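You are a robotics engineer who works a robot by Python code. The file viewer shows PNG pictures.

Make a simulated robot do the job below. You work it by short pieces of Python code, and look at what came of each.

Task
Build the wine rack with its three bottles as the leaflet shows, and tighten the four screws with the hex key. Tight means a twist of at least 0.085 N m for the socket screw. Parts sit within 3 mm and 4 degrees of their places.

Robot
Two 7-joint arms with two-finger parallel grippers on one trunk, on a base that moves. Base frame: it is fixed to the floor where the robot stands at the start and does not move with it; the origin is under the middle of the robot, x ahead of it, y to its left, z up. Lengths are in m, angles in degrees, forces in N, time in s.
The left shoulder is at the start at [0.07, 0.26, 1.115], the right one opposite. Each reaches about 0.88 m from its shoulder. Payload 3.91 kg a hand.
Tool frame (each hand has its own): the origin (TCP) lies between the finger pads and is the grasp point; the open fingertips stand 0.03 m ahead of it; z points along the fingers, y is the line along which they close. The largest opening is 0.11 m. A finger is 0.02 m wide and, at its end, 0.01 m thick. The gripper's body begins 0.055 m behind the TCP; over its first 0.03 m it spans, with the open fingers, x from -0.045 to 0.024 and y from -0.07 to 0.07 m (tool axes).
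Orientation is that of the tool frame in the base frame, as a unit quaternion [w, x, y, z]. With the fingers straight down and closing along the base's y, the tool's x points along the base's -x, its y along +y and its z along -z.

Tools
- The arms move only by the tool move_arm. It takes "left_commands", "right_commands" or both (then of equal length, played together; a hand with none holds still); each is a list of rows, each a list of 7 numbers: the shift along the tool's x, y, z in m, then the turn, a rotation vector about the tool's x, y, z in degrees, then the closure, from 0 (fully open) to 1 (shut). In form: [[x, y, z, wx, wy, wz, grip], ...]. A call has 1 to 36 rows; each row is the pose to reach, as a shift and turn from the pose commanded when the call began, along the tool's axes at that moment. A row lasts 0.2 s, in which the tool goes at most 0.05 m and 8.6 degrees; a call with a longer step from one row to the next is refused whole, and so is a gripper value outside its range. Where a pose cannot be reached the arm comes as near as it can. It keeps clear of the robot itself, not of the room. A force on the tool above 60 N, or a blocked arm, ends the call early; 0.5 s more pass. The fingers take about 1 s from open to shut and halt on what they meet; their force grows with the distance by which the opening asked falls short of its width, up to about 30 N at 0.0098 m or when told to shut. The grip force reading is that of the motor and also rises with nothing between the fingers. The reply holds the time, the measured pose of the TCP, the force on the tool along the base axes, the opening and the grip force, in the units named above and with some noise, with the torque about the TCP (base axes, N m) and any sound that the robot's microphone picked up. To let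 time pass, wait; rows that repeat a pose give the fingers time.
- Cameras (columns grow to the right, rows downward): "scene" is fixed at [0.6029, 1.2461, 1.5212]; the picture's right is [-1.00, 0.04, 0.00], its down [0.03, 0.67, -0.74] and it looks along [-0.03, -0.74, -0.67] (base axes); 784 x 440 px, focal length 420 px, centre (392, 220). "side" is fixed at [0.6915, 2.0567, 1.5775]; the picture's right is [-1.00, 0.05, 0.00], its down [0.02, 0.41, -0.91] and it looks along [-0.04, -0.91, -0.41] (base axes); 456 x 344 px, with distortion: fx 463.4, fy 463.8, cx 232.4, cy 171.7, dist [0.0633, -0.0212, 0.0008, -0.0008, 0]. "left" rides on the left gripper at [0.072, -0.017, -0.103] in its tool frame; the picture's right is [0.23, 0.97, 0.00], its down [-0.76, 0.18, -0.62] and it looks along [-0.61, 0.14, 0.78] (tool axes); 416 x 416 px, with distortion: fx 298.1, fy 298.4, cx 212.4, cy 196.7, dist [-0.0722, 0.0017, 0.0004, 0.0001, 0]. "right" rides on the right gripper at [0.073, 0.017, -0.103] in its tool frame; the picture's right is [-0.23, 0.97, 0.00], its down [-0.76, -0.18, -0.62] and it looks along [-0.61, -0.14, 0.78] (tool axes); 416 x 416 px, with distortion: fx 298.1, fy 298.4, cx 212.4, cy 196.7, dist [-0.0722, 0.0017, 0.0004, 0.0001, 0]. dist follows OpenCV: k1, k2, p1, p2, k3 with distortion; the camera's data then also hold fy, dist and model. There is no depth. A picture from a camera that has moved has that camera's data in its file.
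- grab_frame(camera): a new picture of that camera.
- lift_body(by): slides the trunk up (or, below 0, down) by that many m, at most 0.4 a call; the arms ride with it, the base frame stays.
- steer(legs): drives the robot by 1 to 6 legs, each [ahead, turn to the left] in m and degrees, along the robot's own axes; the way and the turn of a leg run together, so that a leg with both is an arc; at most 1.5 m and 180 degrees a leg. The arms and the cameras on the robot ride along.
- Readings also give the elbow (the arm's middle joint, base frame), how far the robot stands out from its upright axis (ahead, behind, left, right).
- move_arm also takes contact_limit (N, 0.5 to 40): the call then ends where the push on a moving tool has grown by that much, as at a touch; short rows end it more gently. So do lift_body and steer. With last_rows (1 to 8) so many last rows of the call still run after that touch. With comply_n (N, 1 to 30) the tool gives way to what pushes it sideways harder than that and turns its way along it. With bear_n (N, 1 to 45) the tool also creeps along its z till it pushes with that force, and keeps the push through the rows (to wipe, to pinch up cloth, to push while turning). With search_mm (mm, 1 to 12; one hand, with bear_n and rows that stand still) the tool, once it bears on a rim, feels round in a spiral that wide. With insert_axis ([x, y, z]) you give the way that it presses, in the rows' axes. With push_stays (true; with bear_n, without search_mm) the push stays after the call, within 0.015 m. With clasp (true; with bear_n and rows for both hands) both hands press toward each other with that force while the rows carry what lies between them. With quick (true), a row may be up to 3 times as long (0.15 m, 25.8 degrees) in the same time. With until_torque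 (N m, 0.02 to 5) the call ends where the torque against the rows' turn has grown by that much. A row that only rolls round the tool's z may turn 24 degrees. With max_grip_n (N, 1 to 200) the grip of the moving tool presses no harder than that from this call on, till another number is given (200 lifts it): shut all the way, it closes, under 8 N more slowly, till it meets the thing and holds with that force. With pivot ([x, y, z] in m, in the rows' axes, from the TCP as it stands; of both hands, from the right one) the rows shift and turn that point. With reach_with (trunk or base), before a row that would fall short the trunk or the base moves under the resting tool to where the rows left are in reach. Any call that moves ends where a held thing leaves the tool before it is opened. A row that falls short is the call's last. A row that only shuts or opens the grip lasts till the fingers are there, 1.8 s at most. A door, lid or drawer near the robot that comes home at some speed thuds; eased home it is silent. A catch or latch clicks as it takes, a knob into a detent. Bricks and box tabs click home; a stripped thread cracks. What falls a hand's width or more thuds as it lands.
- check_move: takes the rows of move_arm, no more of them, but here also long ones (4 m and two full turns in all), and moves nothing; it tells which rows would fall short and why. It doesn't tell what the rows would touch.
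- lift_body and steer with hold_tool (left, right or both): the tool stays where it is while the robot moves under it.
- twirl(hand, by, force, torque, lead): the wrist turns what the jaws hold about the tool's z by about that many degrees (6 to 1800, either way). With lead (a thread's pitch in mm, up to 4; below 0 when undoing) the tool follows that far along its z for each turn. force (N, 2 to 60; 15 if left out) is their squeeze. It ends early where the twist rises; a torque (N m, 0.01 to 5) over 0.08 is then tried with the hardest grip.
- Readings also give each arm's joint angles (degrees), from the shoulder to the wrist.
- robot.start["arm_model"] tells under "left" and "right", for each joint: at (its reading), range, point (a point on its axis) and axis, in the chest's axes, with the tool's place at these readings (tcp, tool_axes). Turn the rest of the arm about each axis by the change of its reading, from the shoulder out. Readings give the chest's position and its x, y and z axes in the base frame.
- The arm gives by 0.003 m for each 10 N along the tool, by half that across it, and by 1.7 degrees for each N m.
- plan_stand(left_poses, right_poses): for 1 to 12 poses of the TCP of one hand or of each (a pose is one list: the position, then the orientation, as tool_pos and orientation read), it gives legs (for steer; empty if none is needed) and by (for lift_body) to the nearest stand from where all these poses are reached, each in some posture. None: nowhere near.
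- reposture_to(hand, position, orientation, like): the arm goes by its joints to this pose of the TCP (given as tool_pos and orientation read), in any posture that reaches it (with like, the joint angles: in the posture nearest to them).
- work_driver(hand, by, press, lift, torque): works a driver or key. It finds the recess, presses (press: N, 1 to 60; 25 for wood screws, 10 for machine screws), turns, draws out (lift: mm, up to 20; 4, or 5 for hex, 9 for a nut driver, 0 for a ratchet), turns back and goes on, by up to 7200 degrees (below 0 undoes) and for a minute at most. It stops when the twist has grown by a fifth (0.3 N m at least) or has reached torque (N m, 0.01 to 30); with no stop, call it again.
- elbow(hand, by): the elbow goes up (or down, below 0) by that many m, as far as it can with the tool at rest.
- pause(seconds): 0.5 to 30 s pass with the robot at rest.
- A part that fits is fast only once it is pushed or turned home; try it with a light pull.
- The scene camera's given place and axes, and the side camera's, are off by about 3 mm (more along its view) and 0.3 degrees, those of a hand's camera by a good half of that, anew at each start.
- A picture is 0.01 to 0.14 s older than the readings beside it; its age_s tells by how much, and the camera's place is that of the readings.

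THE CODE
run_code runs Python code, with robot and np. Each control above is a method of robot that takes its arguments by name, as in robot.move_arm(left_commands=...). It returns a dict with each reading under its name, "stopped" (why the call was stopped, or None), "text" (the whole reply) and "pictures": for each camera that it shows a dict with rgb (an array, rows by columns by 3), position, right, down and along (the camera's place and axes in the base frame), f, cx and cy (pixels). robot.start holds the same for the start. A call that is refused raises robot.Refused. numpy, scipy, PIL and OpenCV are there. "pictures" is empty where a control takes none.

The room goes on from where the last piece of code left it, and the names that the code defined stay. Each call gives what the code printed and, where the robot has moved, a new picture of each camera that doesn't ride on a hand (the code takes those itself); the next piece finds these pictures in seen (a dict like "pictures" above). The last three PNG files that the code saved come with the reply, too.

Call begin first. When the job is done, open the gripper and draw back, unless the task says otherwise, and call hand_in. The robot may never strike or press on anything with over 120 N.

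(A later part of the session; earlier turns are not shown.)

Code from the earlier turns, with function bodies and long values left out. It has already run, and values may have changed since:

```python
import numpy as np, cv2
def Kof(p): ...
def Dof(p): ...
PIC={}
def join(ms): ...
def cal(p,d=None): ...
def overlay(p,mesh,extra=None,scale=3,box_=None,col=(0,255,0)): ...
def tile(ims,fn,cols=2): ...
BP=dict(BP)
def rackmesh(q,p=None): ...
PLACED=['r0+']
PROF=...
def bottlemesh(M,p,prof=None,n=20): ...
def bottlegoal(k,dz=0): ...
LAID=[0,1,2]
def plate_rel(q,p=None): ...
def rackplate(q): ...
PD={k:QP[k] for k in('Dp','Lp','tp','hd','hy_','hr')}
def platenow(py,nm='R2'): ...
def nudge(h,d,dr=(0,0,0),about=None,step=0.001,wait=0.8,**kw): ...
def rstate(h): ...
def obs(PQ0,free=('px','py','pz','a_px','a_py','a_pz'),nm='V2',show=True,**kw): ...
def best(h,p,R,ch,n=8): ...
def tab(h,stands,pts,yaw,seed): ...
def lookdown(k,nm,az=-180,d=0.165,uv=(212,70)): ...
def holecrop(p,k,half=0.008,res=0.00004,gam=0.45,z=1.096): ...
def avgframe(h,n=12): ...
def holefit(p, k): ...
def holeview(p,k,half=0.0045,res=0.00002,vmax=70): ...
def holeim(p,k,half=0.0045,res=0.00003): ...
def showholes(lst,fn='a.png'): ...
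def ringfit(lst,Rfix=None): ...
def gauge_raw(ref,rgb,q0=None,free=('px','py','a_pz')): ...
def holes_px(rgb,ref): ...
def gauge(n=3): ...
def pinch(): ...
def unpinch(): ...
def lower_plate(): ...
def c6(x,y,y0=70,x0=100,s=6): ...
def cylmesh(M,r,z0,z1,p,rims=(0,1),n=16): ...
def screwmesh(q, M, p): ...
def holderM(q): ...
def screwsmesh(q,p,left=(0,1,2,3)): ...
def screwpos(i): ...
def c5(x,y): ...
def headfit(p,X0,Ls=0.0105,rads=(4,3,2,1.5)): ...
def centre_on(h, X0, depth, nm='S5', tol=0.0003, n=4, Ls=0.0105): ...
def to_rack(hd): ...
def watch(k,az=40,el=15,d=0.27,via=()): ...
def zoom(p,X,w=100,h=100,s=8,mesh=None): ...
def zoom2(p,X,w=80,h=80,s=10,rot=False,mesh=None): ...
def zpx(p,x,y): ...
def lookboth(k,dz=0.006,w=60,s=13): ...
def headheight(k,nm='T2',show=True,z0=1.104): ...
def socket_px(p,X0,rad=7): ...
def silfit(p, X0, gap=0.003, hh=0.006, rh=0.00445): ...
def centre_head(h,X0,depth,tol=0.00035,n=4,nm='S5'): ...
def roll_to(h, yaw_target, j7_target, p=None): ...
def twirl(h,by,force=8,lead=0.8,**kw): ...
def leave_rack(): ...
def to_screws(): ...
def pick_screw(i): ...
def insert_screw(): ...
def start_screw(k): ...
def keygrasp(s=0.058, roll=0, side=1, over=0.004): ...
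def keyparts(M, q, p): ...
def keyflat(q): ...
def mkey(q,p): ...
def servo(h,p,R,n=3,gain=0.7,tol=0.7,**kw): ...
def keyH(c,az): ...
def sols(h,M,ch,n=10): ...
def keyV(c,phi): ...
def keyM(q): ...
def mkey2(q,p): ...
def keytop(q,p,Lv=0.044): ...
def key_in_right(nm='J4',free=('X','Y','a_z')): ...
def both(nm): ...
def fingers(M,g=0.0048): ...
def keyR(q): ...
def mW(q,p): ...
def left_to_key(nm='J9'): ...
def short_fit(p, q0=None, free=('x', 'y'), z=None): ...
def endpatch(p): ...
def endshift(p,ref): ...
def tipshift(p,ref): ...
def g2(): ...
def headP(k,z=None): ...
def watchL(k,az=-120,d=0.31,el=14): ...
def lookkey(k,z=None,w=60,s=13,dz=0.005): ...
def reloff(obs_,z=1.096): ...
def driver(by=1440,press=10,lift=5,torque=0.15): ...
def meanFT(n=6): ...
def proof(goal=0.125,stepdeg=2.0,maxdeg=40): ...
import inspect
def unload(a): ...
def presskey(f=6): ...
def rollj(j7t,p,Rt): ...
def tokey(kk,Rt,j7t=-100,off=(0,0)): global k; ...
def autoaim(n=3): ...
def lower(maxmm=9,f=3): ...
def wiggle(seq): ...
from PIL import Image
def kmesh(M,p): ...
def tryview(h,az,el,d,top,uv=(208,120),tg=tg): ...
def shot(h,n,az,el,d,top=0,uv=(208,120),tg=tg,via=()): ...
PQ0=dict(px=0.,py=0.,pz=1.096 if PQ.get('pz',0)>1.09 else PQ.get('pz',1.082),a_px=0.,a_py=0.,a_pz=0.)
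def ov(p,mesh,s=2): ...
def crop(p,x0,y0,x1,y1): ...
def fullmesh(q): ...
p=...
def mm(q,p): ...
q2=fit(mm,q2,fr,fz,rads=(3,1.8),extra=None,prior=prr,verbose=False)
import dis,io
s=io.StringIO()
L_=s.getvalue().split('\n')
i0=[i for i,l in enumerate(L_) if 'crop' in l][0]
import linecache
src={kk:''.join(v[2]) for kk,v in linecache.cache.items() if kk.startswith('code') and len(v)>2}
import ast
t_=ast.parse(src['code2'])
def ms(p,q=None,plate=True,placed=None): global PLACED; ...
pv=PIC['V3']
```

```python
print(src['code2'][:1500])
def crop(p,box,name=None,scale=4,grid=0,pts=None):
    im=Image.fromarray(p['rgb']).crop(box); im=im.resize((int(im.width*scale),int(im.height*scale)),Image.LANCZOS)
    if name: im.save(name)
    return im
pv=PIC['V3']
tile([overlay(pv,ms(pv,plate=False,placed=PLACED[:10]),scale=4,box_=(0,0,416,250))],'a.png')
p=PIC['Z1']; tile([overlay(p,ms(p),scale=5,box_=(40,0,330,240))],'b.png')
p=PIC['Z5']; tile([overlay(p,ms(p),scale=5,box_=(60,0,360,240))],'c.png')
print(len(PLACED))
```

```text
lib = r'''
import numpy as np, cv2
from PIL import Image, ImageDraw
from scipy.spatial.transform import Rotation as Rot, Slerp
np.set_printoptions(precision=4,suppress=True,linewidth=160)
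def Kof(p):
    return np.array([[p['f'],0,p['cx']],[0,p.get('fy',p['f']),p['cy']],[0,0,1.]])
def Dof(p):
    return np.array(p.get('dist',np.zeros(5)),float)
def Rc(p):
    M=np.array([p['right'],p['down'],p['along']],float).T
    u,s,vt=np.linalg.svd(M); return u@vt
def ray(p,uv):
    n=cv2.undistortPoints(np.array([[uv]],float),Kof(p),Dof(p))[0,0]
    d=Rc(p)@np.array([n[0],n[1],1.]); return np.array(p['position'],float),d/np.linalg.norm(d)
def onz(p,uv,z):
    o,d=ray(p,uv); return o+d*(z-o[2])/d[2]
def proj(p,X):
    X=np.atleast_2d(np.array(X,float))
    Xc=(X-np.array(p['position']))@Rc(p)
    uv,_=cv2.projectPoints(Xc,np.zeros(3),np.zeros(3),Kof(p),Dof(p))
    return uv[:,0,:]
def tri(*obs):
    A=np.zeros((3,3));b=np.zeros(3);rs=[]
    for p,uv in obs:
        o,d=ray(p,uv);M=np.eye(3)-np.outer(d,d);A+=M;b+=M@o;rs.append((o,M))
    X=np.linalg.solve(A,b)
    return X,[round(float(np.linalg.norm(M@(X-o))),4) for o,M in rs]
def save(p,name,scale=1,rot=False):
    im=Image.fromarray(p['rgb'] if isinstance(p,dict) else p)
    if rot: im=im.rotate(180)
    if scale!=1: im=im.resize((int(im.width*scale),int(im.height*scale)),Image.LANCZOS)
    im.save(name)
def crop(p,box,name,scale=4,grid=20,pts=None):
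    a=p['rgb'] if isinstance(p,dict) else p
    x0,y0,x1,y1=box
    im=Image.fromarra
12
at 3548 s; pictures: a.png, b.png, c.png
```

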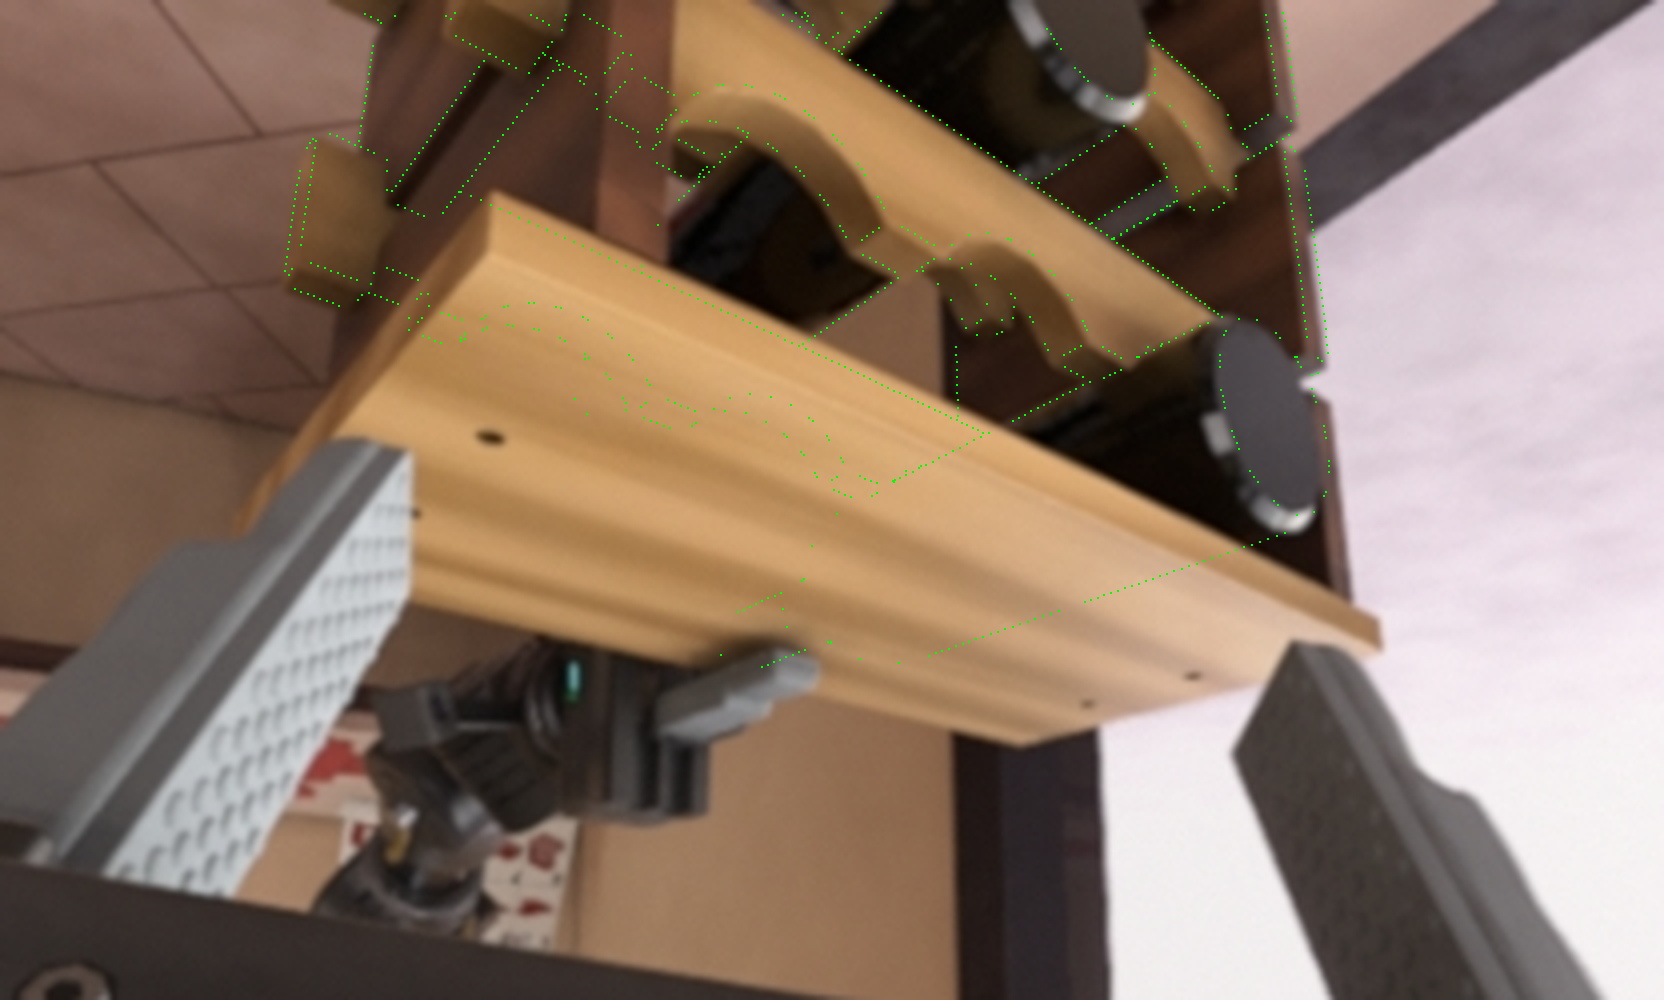

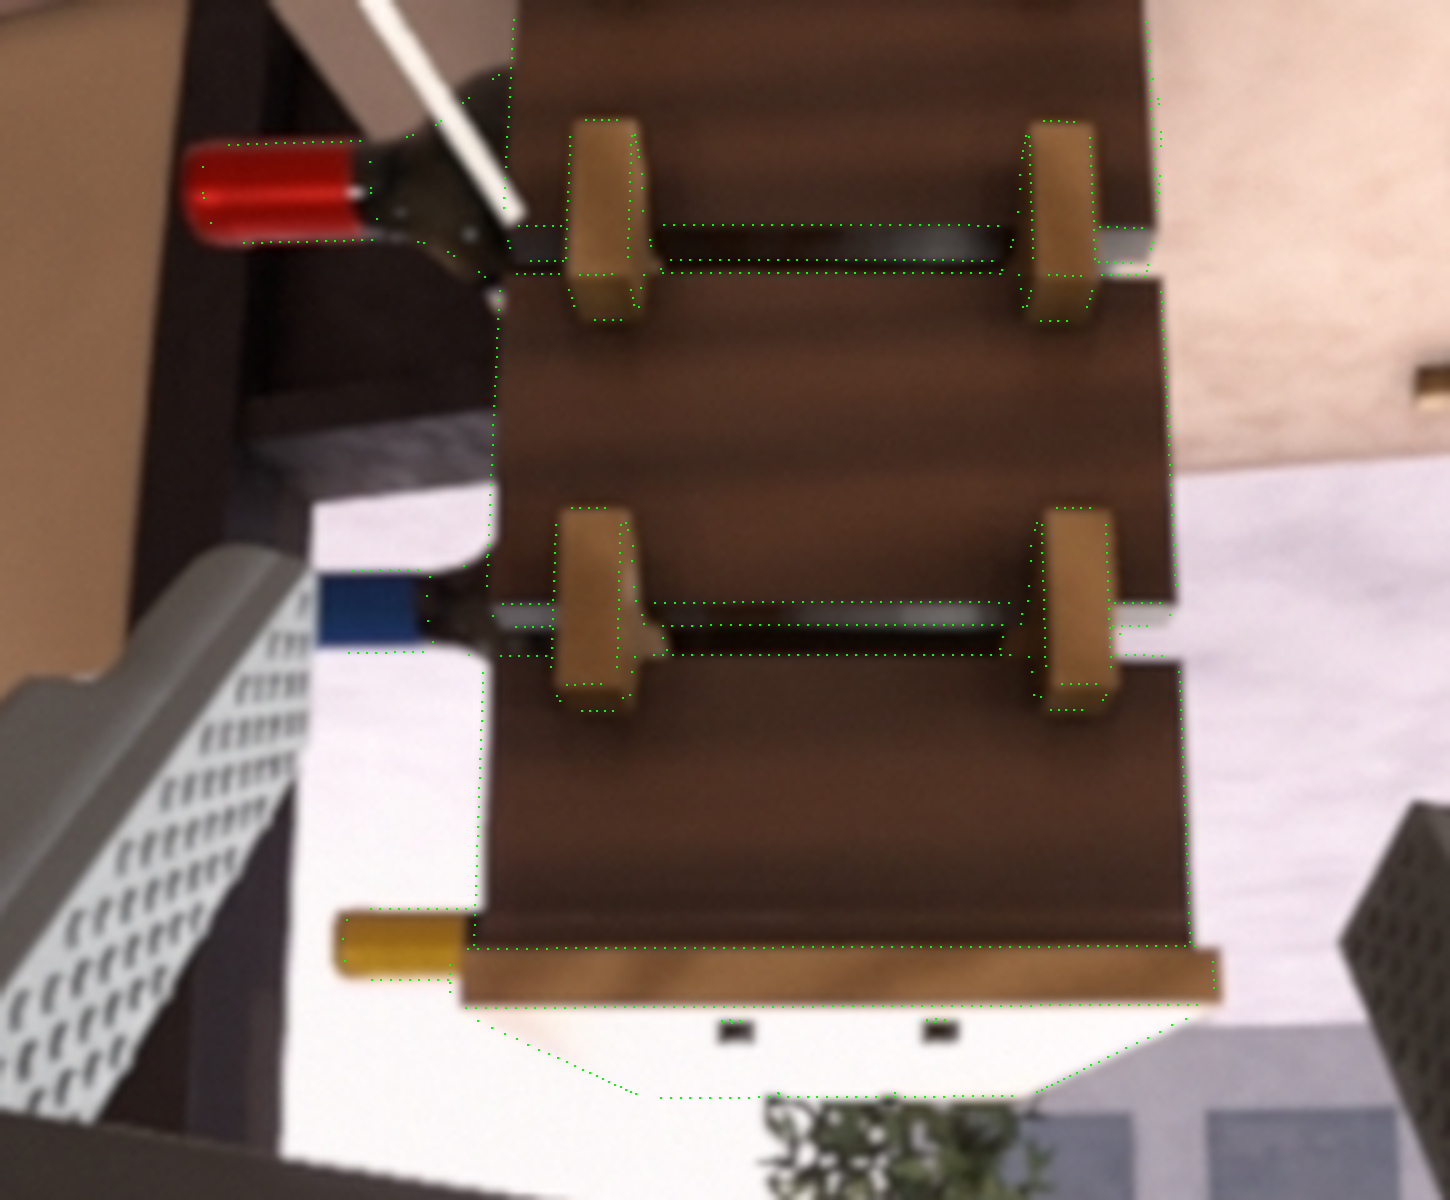

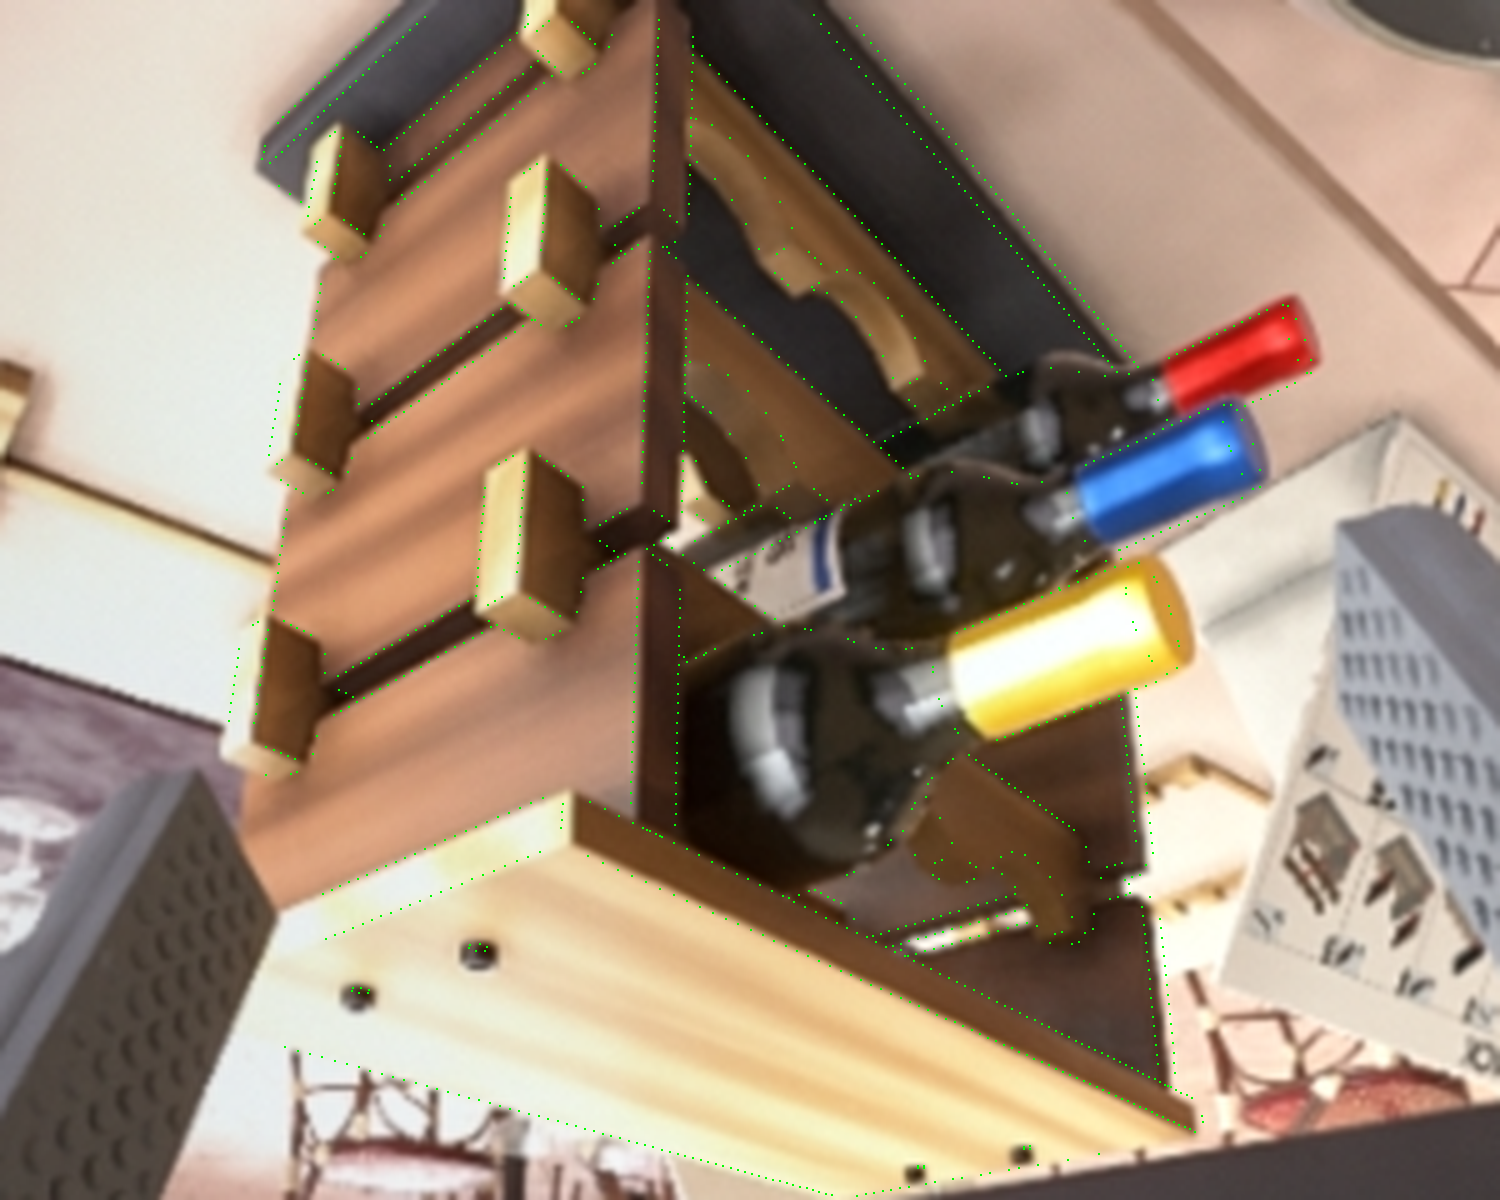

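```python
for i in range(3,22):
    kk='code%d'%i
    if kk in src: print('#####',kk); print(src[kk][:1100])
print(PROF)
tile([Image.fromarray(PIC[n]['rgb']).resize((600,600),Image.LANCZOS) for n in('L0','L1','L2','L3','L4','L5','L7','L8','L9')],'a.png',3)
```

```text
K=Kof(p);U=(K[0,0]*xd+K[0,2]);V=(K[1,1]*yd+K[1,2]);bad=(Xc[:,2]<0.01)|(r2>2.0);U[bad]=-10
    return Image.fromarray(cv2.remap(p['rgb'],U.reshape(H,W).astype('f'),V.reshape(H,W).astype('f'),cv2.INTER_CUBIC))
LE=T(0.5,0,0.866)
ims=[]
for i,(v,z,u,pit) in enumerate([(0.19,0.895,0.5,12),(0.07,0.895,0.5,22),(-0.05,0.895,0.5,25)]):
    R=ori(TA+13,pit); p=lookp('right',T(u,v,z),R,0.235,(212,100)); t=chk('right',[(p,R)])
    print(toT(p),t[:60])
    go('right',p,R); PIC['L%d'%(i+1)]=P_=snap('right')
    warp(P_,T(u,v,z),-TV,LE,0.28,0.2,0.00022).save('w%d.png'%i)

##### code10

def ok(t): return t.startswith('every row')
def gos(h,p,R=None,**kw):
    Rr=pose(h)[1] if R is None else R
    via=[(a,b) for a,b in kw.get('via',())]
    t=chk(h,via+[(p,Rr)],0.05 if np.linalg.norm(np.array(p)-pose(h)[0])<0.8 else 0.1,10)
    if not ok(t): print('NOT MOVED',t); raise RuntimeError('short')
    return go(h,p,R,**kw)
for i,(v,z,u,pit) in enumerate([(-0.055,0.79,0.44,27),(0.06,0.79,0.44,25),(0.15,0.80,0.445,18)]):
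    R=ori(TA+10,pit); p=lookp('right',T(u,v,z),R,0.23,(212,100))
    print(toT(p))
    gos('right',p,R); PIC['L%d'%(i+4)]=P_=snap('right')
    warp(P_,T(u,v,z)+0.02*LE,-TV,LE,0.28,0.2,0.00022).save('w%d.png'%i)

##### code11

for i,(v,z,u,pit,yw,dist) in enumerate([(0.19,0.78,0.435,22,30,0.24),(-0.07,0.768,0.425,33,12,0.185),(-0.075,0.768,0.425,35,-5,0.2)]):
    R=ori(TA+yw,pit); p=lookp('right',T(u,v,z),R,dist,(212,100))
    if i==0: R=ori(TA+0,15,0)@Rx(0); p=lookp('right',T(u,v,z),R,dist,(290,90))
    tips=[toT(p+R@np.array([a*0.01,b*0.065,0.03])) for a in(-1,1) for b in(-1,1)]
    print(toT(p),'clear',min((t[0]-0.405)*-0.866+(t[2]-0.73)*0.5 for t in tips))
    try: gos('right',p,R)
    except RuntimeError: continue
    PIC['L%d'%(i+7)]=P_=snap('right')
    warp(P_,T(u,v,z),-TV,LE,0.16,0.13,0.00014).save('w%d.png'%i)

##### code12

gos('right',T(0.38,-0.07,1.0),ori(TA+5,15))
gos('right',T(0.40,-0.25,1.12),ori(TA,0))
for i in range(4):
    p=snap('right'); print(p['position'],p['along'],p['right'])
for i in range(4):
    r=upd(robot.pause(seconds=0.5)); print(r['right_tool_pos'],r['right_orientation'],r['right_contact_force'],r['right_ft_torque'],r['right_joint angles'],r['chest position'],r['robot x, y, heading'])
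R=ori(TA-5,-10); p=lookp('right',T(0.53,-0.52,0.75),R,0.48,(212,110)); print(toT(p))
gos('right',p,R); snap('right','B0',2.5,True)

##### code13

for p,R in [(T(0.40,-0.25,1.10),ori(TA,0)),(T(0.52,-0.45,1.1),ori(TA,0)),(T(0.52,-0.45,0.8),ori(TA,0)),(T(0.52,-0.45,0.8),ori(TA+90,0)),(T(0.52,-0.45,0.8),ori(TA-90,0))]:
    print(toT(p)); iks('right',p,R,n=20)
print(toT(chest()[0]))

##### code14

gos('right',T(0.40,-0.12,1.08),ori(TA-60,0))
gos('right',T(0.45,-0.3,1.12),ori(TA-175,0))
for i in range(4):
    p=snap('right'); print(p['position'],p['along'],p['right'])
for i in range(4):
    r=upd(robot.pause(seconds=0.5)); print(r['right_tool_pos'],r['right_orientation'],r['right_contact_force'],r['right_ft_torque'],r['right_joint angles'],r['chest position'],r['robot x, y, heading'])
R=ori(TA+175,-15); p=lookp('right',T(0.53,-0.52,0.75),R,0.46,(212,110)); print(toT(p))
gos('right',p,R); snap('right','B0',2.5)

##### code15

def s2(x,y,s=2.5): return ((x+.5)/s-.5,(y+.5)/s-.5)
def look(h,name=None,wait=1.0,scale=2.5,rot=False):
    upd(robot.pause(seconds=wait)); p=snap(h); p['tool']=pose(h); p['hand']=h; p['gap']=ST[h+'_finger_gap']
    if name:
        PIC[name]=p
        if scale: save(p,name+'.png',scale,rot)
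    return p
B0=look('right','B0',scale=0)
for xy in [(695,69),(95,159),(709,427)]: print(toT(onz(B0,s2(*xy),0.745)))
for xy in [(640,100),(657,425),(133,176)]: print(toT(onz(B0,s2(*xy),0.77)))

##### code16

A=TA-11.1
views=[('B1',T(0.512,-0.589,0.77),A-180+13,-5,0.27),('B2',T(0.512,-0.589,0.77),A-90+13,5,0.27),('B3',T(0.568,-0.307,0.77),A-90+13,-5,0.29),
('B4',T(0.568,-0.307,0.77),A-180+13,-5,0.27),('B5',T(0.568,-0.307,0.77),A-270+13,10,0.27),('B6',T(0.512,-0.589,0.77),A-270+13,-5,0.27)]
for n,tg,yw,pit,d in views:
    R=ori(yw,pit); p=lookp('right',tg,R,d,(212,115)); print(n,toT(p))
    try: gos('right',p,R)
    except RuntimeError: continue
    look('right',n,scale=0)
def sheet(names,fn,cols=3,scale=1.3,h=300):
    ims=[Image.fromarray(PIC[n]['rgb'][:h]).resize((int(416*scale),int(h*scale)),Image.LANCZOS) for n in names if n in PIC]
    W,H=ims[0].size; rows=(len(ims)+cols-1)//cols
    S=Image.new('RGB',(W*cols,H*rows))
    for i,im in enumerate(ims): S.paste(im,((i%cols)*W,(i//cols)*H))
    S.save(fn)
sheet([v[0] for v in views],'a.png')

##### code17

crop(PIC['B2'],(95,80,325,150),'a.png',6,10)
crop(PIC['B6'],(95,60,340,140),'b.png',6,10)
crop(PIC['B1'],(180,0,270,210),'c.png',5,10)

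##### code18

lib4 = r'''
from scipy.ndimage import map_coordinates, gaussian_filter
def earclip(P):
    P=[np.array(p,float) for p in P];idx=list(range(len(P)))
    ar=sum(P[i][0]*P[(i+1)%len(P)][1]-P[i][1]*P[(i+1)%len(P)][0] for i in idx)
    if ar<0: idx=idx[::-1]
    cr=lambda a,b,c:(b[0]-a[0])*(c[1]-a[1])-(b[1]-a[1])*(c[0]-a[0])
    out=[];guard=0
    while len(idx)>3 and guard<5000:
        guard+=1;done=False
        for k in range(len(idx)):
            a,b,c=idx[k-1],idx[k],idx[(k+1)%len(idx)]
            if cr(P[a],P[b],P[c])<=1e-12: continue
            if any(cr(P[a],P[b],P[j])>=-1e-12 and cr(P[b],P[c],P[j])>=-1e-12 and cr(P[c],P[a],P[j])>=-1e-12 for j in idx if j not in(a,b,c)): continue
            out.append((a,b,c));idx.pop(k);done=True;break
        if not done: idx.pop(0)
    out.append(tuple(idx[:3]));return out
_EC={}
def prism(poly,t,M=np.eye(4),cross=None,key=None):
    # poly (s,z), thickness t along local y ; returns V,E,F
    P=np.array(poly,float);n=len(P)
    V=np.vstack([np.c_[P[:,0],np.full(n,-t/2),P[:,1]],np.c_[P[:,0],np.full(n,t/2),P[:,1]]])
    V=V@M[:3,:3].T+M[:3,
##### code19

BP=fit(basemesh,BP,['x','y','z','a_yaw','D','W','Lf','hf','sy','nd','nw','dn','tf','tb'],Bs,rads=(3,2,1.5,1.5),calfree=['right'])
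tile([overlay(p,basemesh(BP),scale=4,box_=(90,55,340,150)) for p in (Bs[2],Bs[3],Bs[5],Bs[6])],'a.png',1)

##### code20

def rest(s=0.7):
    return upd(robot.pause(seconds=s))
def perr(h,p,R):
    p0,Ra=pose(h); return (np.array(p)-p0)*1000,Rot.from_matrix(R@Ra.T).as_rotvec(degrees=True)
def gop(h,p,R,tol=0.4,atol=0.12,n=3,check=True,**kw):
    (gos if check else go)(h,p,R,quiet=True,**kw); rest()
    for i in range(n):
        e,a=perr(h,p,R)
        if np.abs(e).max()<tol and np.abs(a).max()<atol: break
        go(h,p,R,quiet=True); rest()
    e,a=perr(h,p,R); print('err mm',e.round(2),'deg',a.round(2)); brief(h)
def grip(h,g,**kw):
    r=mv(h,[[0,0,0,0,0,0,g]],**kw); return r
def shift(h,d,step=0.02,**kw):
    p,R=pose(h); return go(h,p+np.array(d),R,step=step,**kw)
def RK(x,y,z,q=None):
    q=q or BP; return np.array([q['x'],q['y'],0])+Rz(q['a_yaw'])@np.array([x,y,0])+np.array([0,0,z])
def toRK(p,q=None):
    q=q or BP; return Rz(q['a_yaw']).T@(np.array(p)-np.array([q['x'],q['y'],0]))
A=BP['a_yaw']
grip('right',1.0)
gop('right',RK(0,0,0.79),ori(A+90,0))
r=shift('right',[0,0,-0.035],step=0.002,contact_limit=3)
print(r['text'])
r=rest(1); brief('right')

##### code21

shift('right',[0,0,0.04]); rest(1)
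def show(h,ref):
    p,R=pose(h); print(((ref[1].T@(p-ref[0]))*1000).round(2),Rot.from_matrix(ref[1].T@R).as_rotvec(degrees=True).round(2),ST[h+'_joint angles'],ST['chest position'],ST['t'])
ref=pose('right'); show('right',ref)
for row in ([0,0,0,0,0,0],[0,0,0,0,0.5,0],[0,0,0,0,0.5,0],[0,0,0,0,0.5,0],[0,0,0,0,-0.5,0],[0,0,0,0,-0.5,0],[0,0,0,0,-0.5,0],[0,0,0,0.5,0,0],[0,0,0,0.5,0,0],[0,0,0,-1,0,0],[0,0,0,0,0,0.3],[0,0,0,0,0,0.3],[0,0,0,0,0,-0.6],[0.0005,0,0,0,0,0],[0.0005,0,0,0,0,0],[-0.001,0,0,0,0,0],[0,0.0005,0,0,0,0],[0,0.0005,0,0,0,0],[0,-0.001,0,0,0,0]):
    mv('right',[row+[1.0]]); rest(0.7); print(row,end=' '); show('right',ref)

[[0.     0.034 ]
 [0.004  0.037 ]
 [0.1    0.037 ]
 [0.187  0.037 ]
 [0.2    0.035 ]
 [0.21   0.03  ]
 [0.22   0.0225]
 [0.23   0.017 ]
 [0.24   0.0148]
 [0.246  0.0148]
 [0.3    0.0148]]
at 3548 s; pictures: a.png
```

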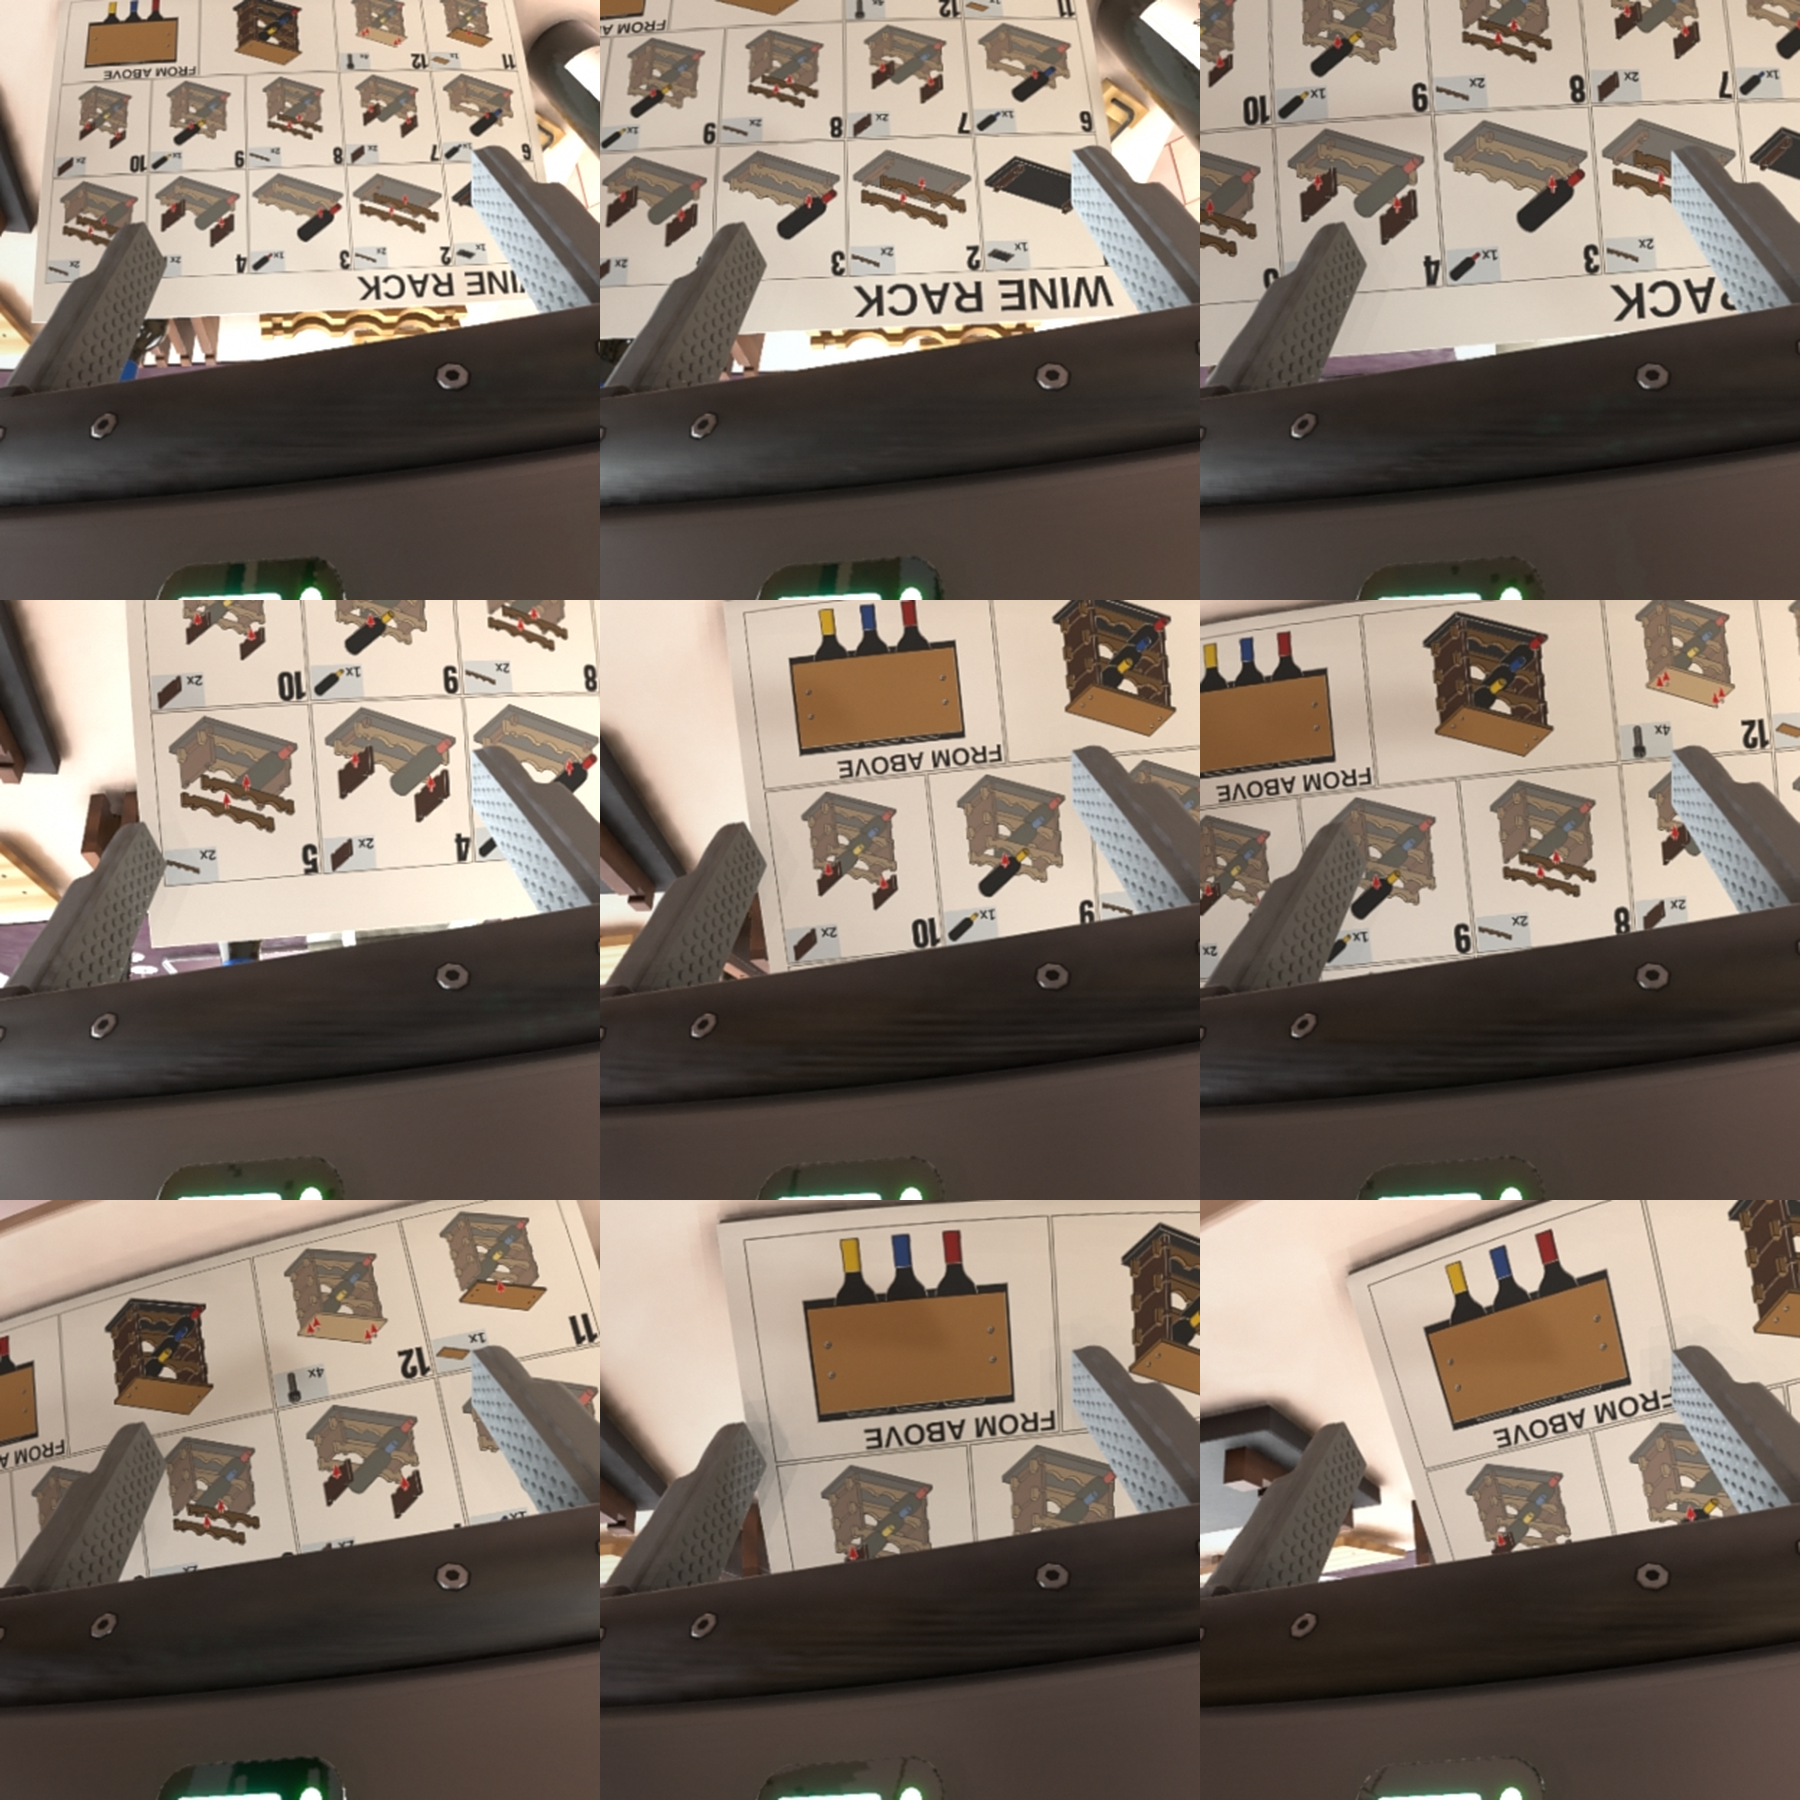

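```python
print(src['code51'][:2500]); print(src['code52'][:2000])
crop(PIC['L8'],(125,10,305,165),'a.png',10)
```

```text
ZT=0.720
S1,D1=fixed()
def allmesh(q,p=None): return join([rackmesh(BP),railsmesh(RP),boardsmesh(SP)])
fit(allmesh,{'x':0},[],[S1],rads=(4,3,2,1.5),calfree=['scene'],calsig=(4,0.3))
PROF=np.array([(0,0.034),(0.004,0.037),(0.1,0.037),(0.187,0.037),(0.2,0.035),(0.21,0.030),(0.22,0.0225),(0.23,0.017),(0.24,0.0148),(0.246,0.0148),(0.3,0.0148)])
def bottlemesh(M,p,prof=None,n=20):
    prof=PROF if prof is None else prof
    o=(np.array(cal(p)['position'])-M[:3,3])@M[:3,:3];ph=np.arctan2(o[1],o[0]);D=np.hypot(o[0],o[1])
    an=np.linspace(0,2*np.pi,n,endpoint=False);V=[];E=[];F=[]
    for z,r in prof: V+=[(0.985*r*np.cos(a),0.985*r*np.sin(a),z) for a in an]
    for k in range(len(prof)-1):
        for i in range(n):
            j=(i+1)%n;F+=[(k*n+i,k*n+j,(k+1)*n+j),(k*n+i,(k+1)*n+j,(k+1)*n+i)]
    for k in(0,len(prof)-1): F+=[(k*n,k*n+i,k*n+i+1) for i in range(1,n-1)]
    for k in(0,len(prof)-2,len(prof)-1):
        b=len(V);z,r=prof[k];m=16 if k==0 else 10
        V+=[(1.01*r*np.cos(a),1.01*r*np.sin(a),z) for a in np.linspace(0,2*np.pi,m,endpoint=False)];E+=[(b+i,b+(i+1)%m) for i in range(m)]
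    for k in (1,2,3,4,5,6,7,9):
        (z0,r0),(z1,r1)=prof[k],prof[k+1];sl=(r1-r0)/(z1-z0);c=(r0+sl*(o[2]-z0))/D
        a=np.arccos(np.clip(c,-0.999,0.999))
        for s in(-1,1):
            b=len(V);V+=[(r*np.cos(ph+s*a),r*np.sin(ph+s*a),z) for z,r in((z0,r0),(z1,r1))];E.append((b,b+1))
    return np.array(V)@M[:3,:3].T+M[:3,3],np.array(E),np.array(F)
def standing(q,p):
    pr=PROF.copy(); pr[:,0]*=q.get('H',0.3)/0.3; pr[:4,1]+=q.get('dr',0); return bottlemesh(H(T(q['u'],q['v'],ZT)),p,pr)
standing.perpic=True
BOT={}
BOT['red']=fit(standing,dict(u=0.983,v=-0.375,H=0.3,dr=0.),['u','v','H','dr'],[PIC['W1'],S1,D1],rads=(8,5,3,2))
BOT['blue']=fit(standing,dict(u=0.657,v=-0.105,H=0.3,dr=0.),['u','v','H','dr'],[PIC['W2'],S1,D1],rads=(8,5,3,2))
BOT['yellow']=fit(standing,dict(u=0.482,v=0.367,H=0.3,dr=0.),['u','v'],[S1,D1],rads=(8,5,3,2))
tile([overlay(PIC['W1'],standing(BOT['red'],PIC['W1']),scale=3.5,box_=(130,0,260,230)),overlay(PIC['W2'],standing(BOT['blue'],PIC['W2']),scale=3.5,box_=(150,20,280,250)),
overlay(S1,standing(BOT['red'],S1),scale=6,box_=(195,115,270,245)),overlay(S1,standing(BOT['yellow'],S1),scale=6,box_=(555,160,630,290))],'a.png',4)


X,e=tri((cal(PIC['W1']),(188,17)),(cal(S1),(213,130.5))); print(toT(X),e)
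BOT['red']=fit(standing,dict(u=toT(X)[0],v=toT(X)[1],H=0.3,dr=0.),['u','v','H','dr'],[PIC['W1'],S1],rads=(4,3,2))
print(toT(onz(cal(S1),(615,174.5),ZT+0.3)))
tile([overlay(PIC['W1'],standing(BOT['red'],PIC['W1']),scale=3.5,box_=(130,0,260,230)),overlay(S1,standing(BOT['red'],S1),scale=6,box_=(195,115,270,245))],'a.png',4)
at 3548 s; pictures: a.png
```

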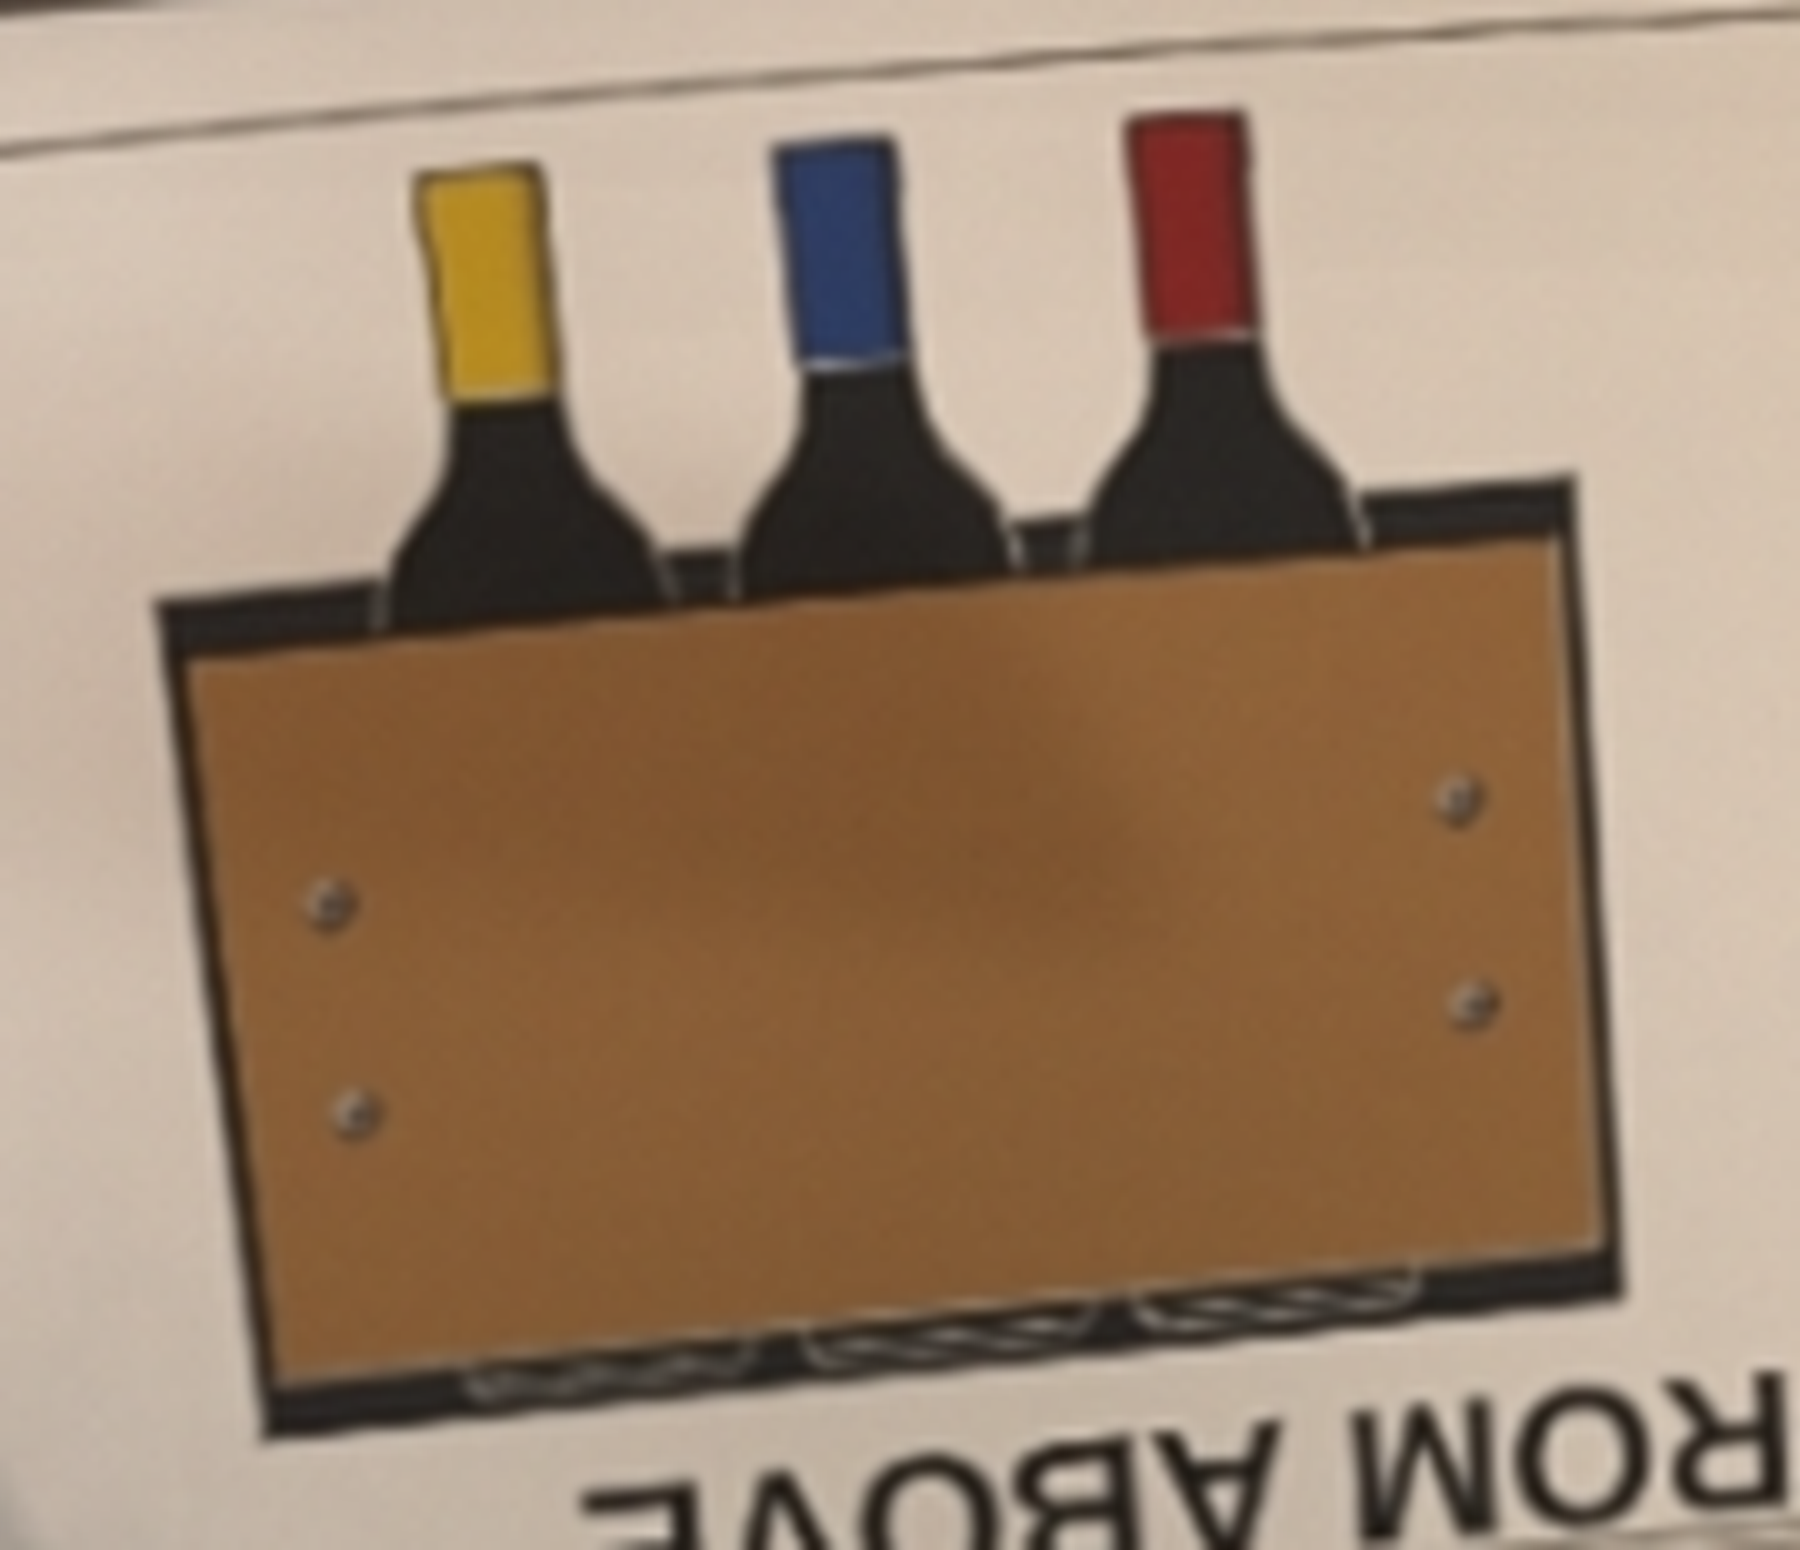

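```python
p=PIC['L8']
def px(x,y,b=(125,10),s=10): return (b[0]+(x+0.5)/s-0.5,b[1]+(y+0.5)/s-0.5)
def und(p,U): 
    pp=cal(p) if 'hand' in p else p
    return cv2.undistortPoints(np.array(U,float)[:,None],Kof(pp),Dof(pp))[:,0]
# rack coords: x depth (necks toward -x), yellow at y=-0.088
pts={(187,661):(-0.09,-0.175),(1560,537):(-0.09,0.175),(1603,1247):(0.09,0.175),(276,1387):(0.09,-0.175),
(331,903):(-0.026,-0.145),(356,1112):(0.026,-0.145),(1459,798):(-0.026,0.145),(1473,1003):(0.026,0.145)}
U=und(p,[px(*a) for a in pts]); X=np.array(list(pts.values()))
Hm,_=cv2.findHomography(U,X*1000)
f=lambda L:cv2.perspectiveTransform(und(p,[px(*a) for a in L])[:,None],Hm)[:,0]
print((f(list(pts))-X*1000).round(2))
print('base corners',f([(156,600),(1575,475),(1624,1299),(263,1442)]).round(1))
print('cap tips (outline middle)',f([(477,168),(833,141),(1186,115)]).round(1))
print('cap foot',f([(503,396),(854,363),(1203,337)]).round(1))
print('bottle feet',f([(490,1395),(830,1360),(1165,1326),(1390,1303)]).round(1))
```

```text
[[ 0.73  0.22]
 [ 0.93  0.84]
 [ 0.4   0.03]
 [ 1.32  0.92]
 [-1.01 -0.72]
 [-1.09 -0.44]
 [-0.44 -0.4 ]
 [-0.82 -0.46]]
base corners [[-104.7 -180.7]
 [-104.1  180.9]
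 [ 104.3  179.9]
 [ 104.8 -179.1]]
cap tips (outline middle) [[-200.2  -89.8]
 [-199.1   -1. ]
 [-198.7   88.1]]
cap foot [[-145.1  -89.2]
 [-145.3   -1. ]
 [-144.7   87.7]]
bottle feet [[  99.2 -119.5]
 [  99.4  -30.9]
 [  99.5   57.2]
 [  99.4  117.1]]
at 3548 s; pictures: none, as the robot has not moved
```

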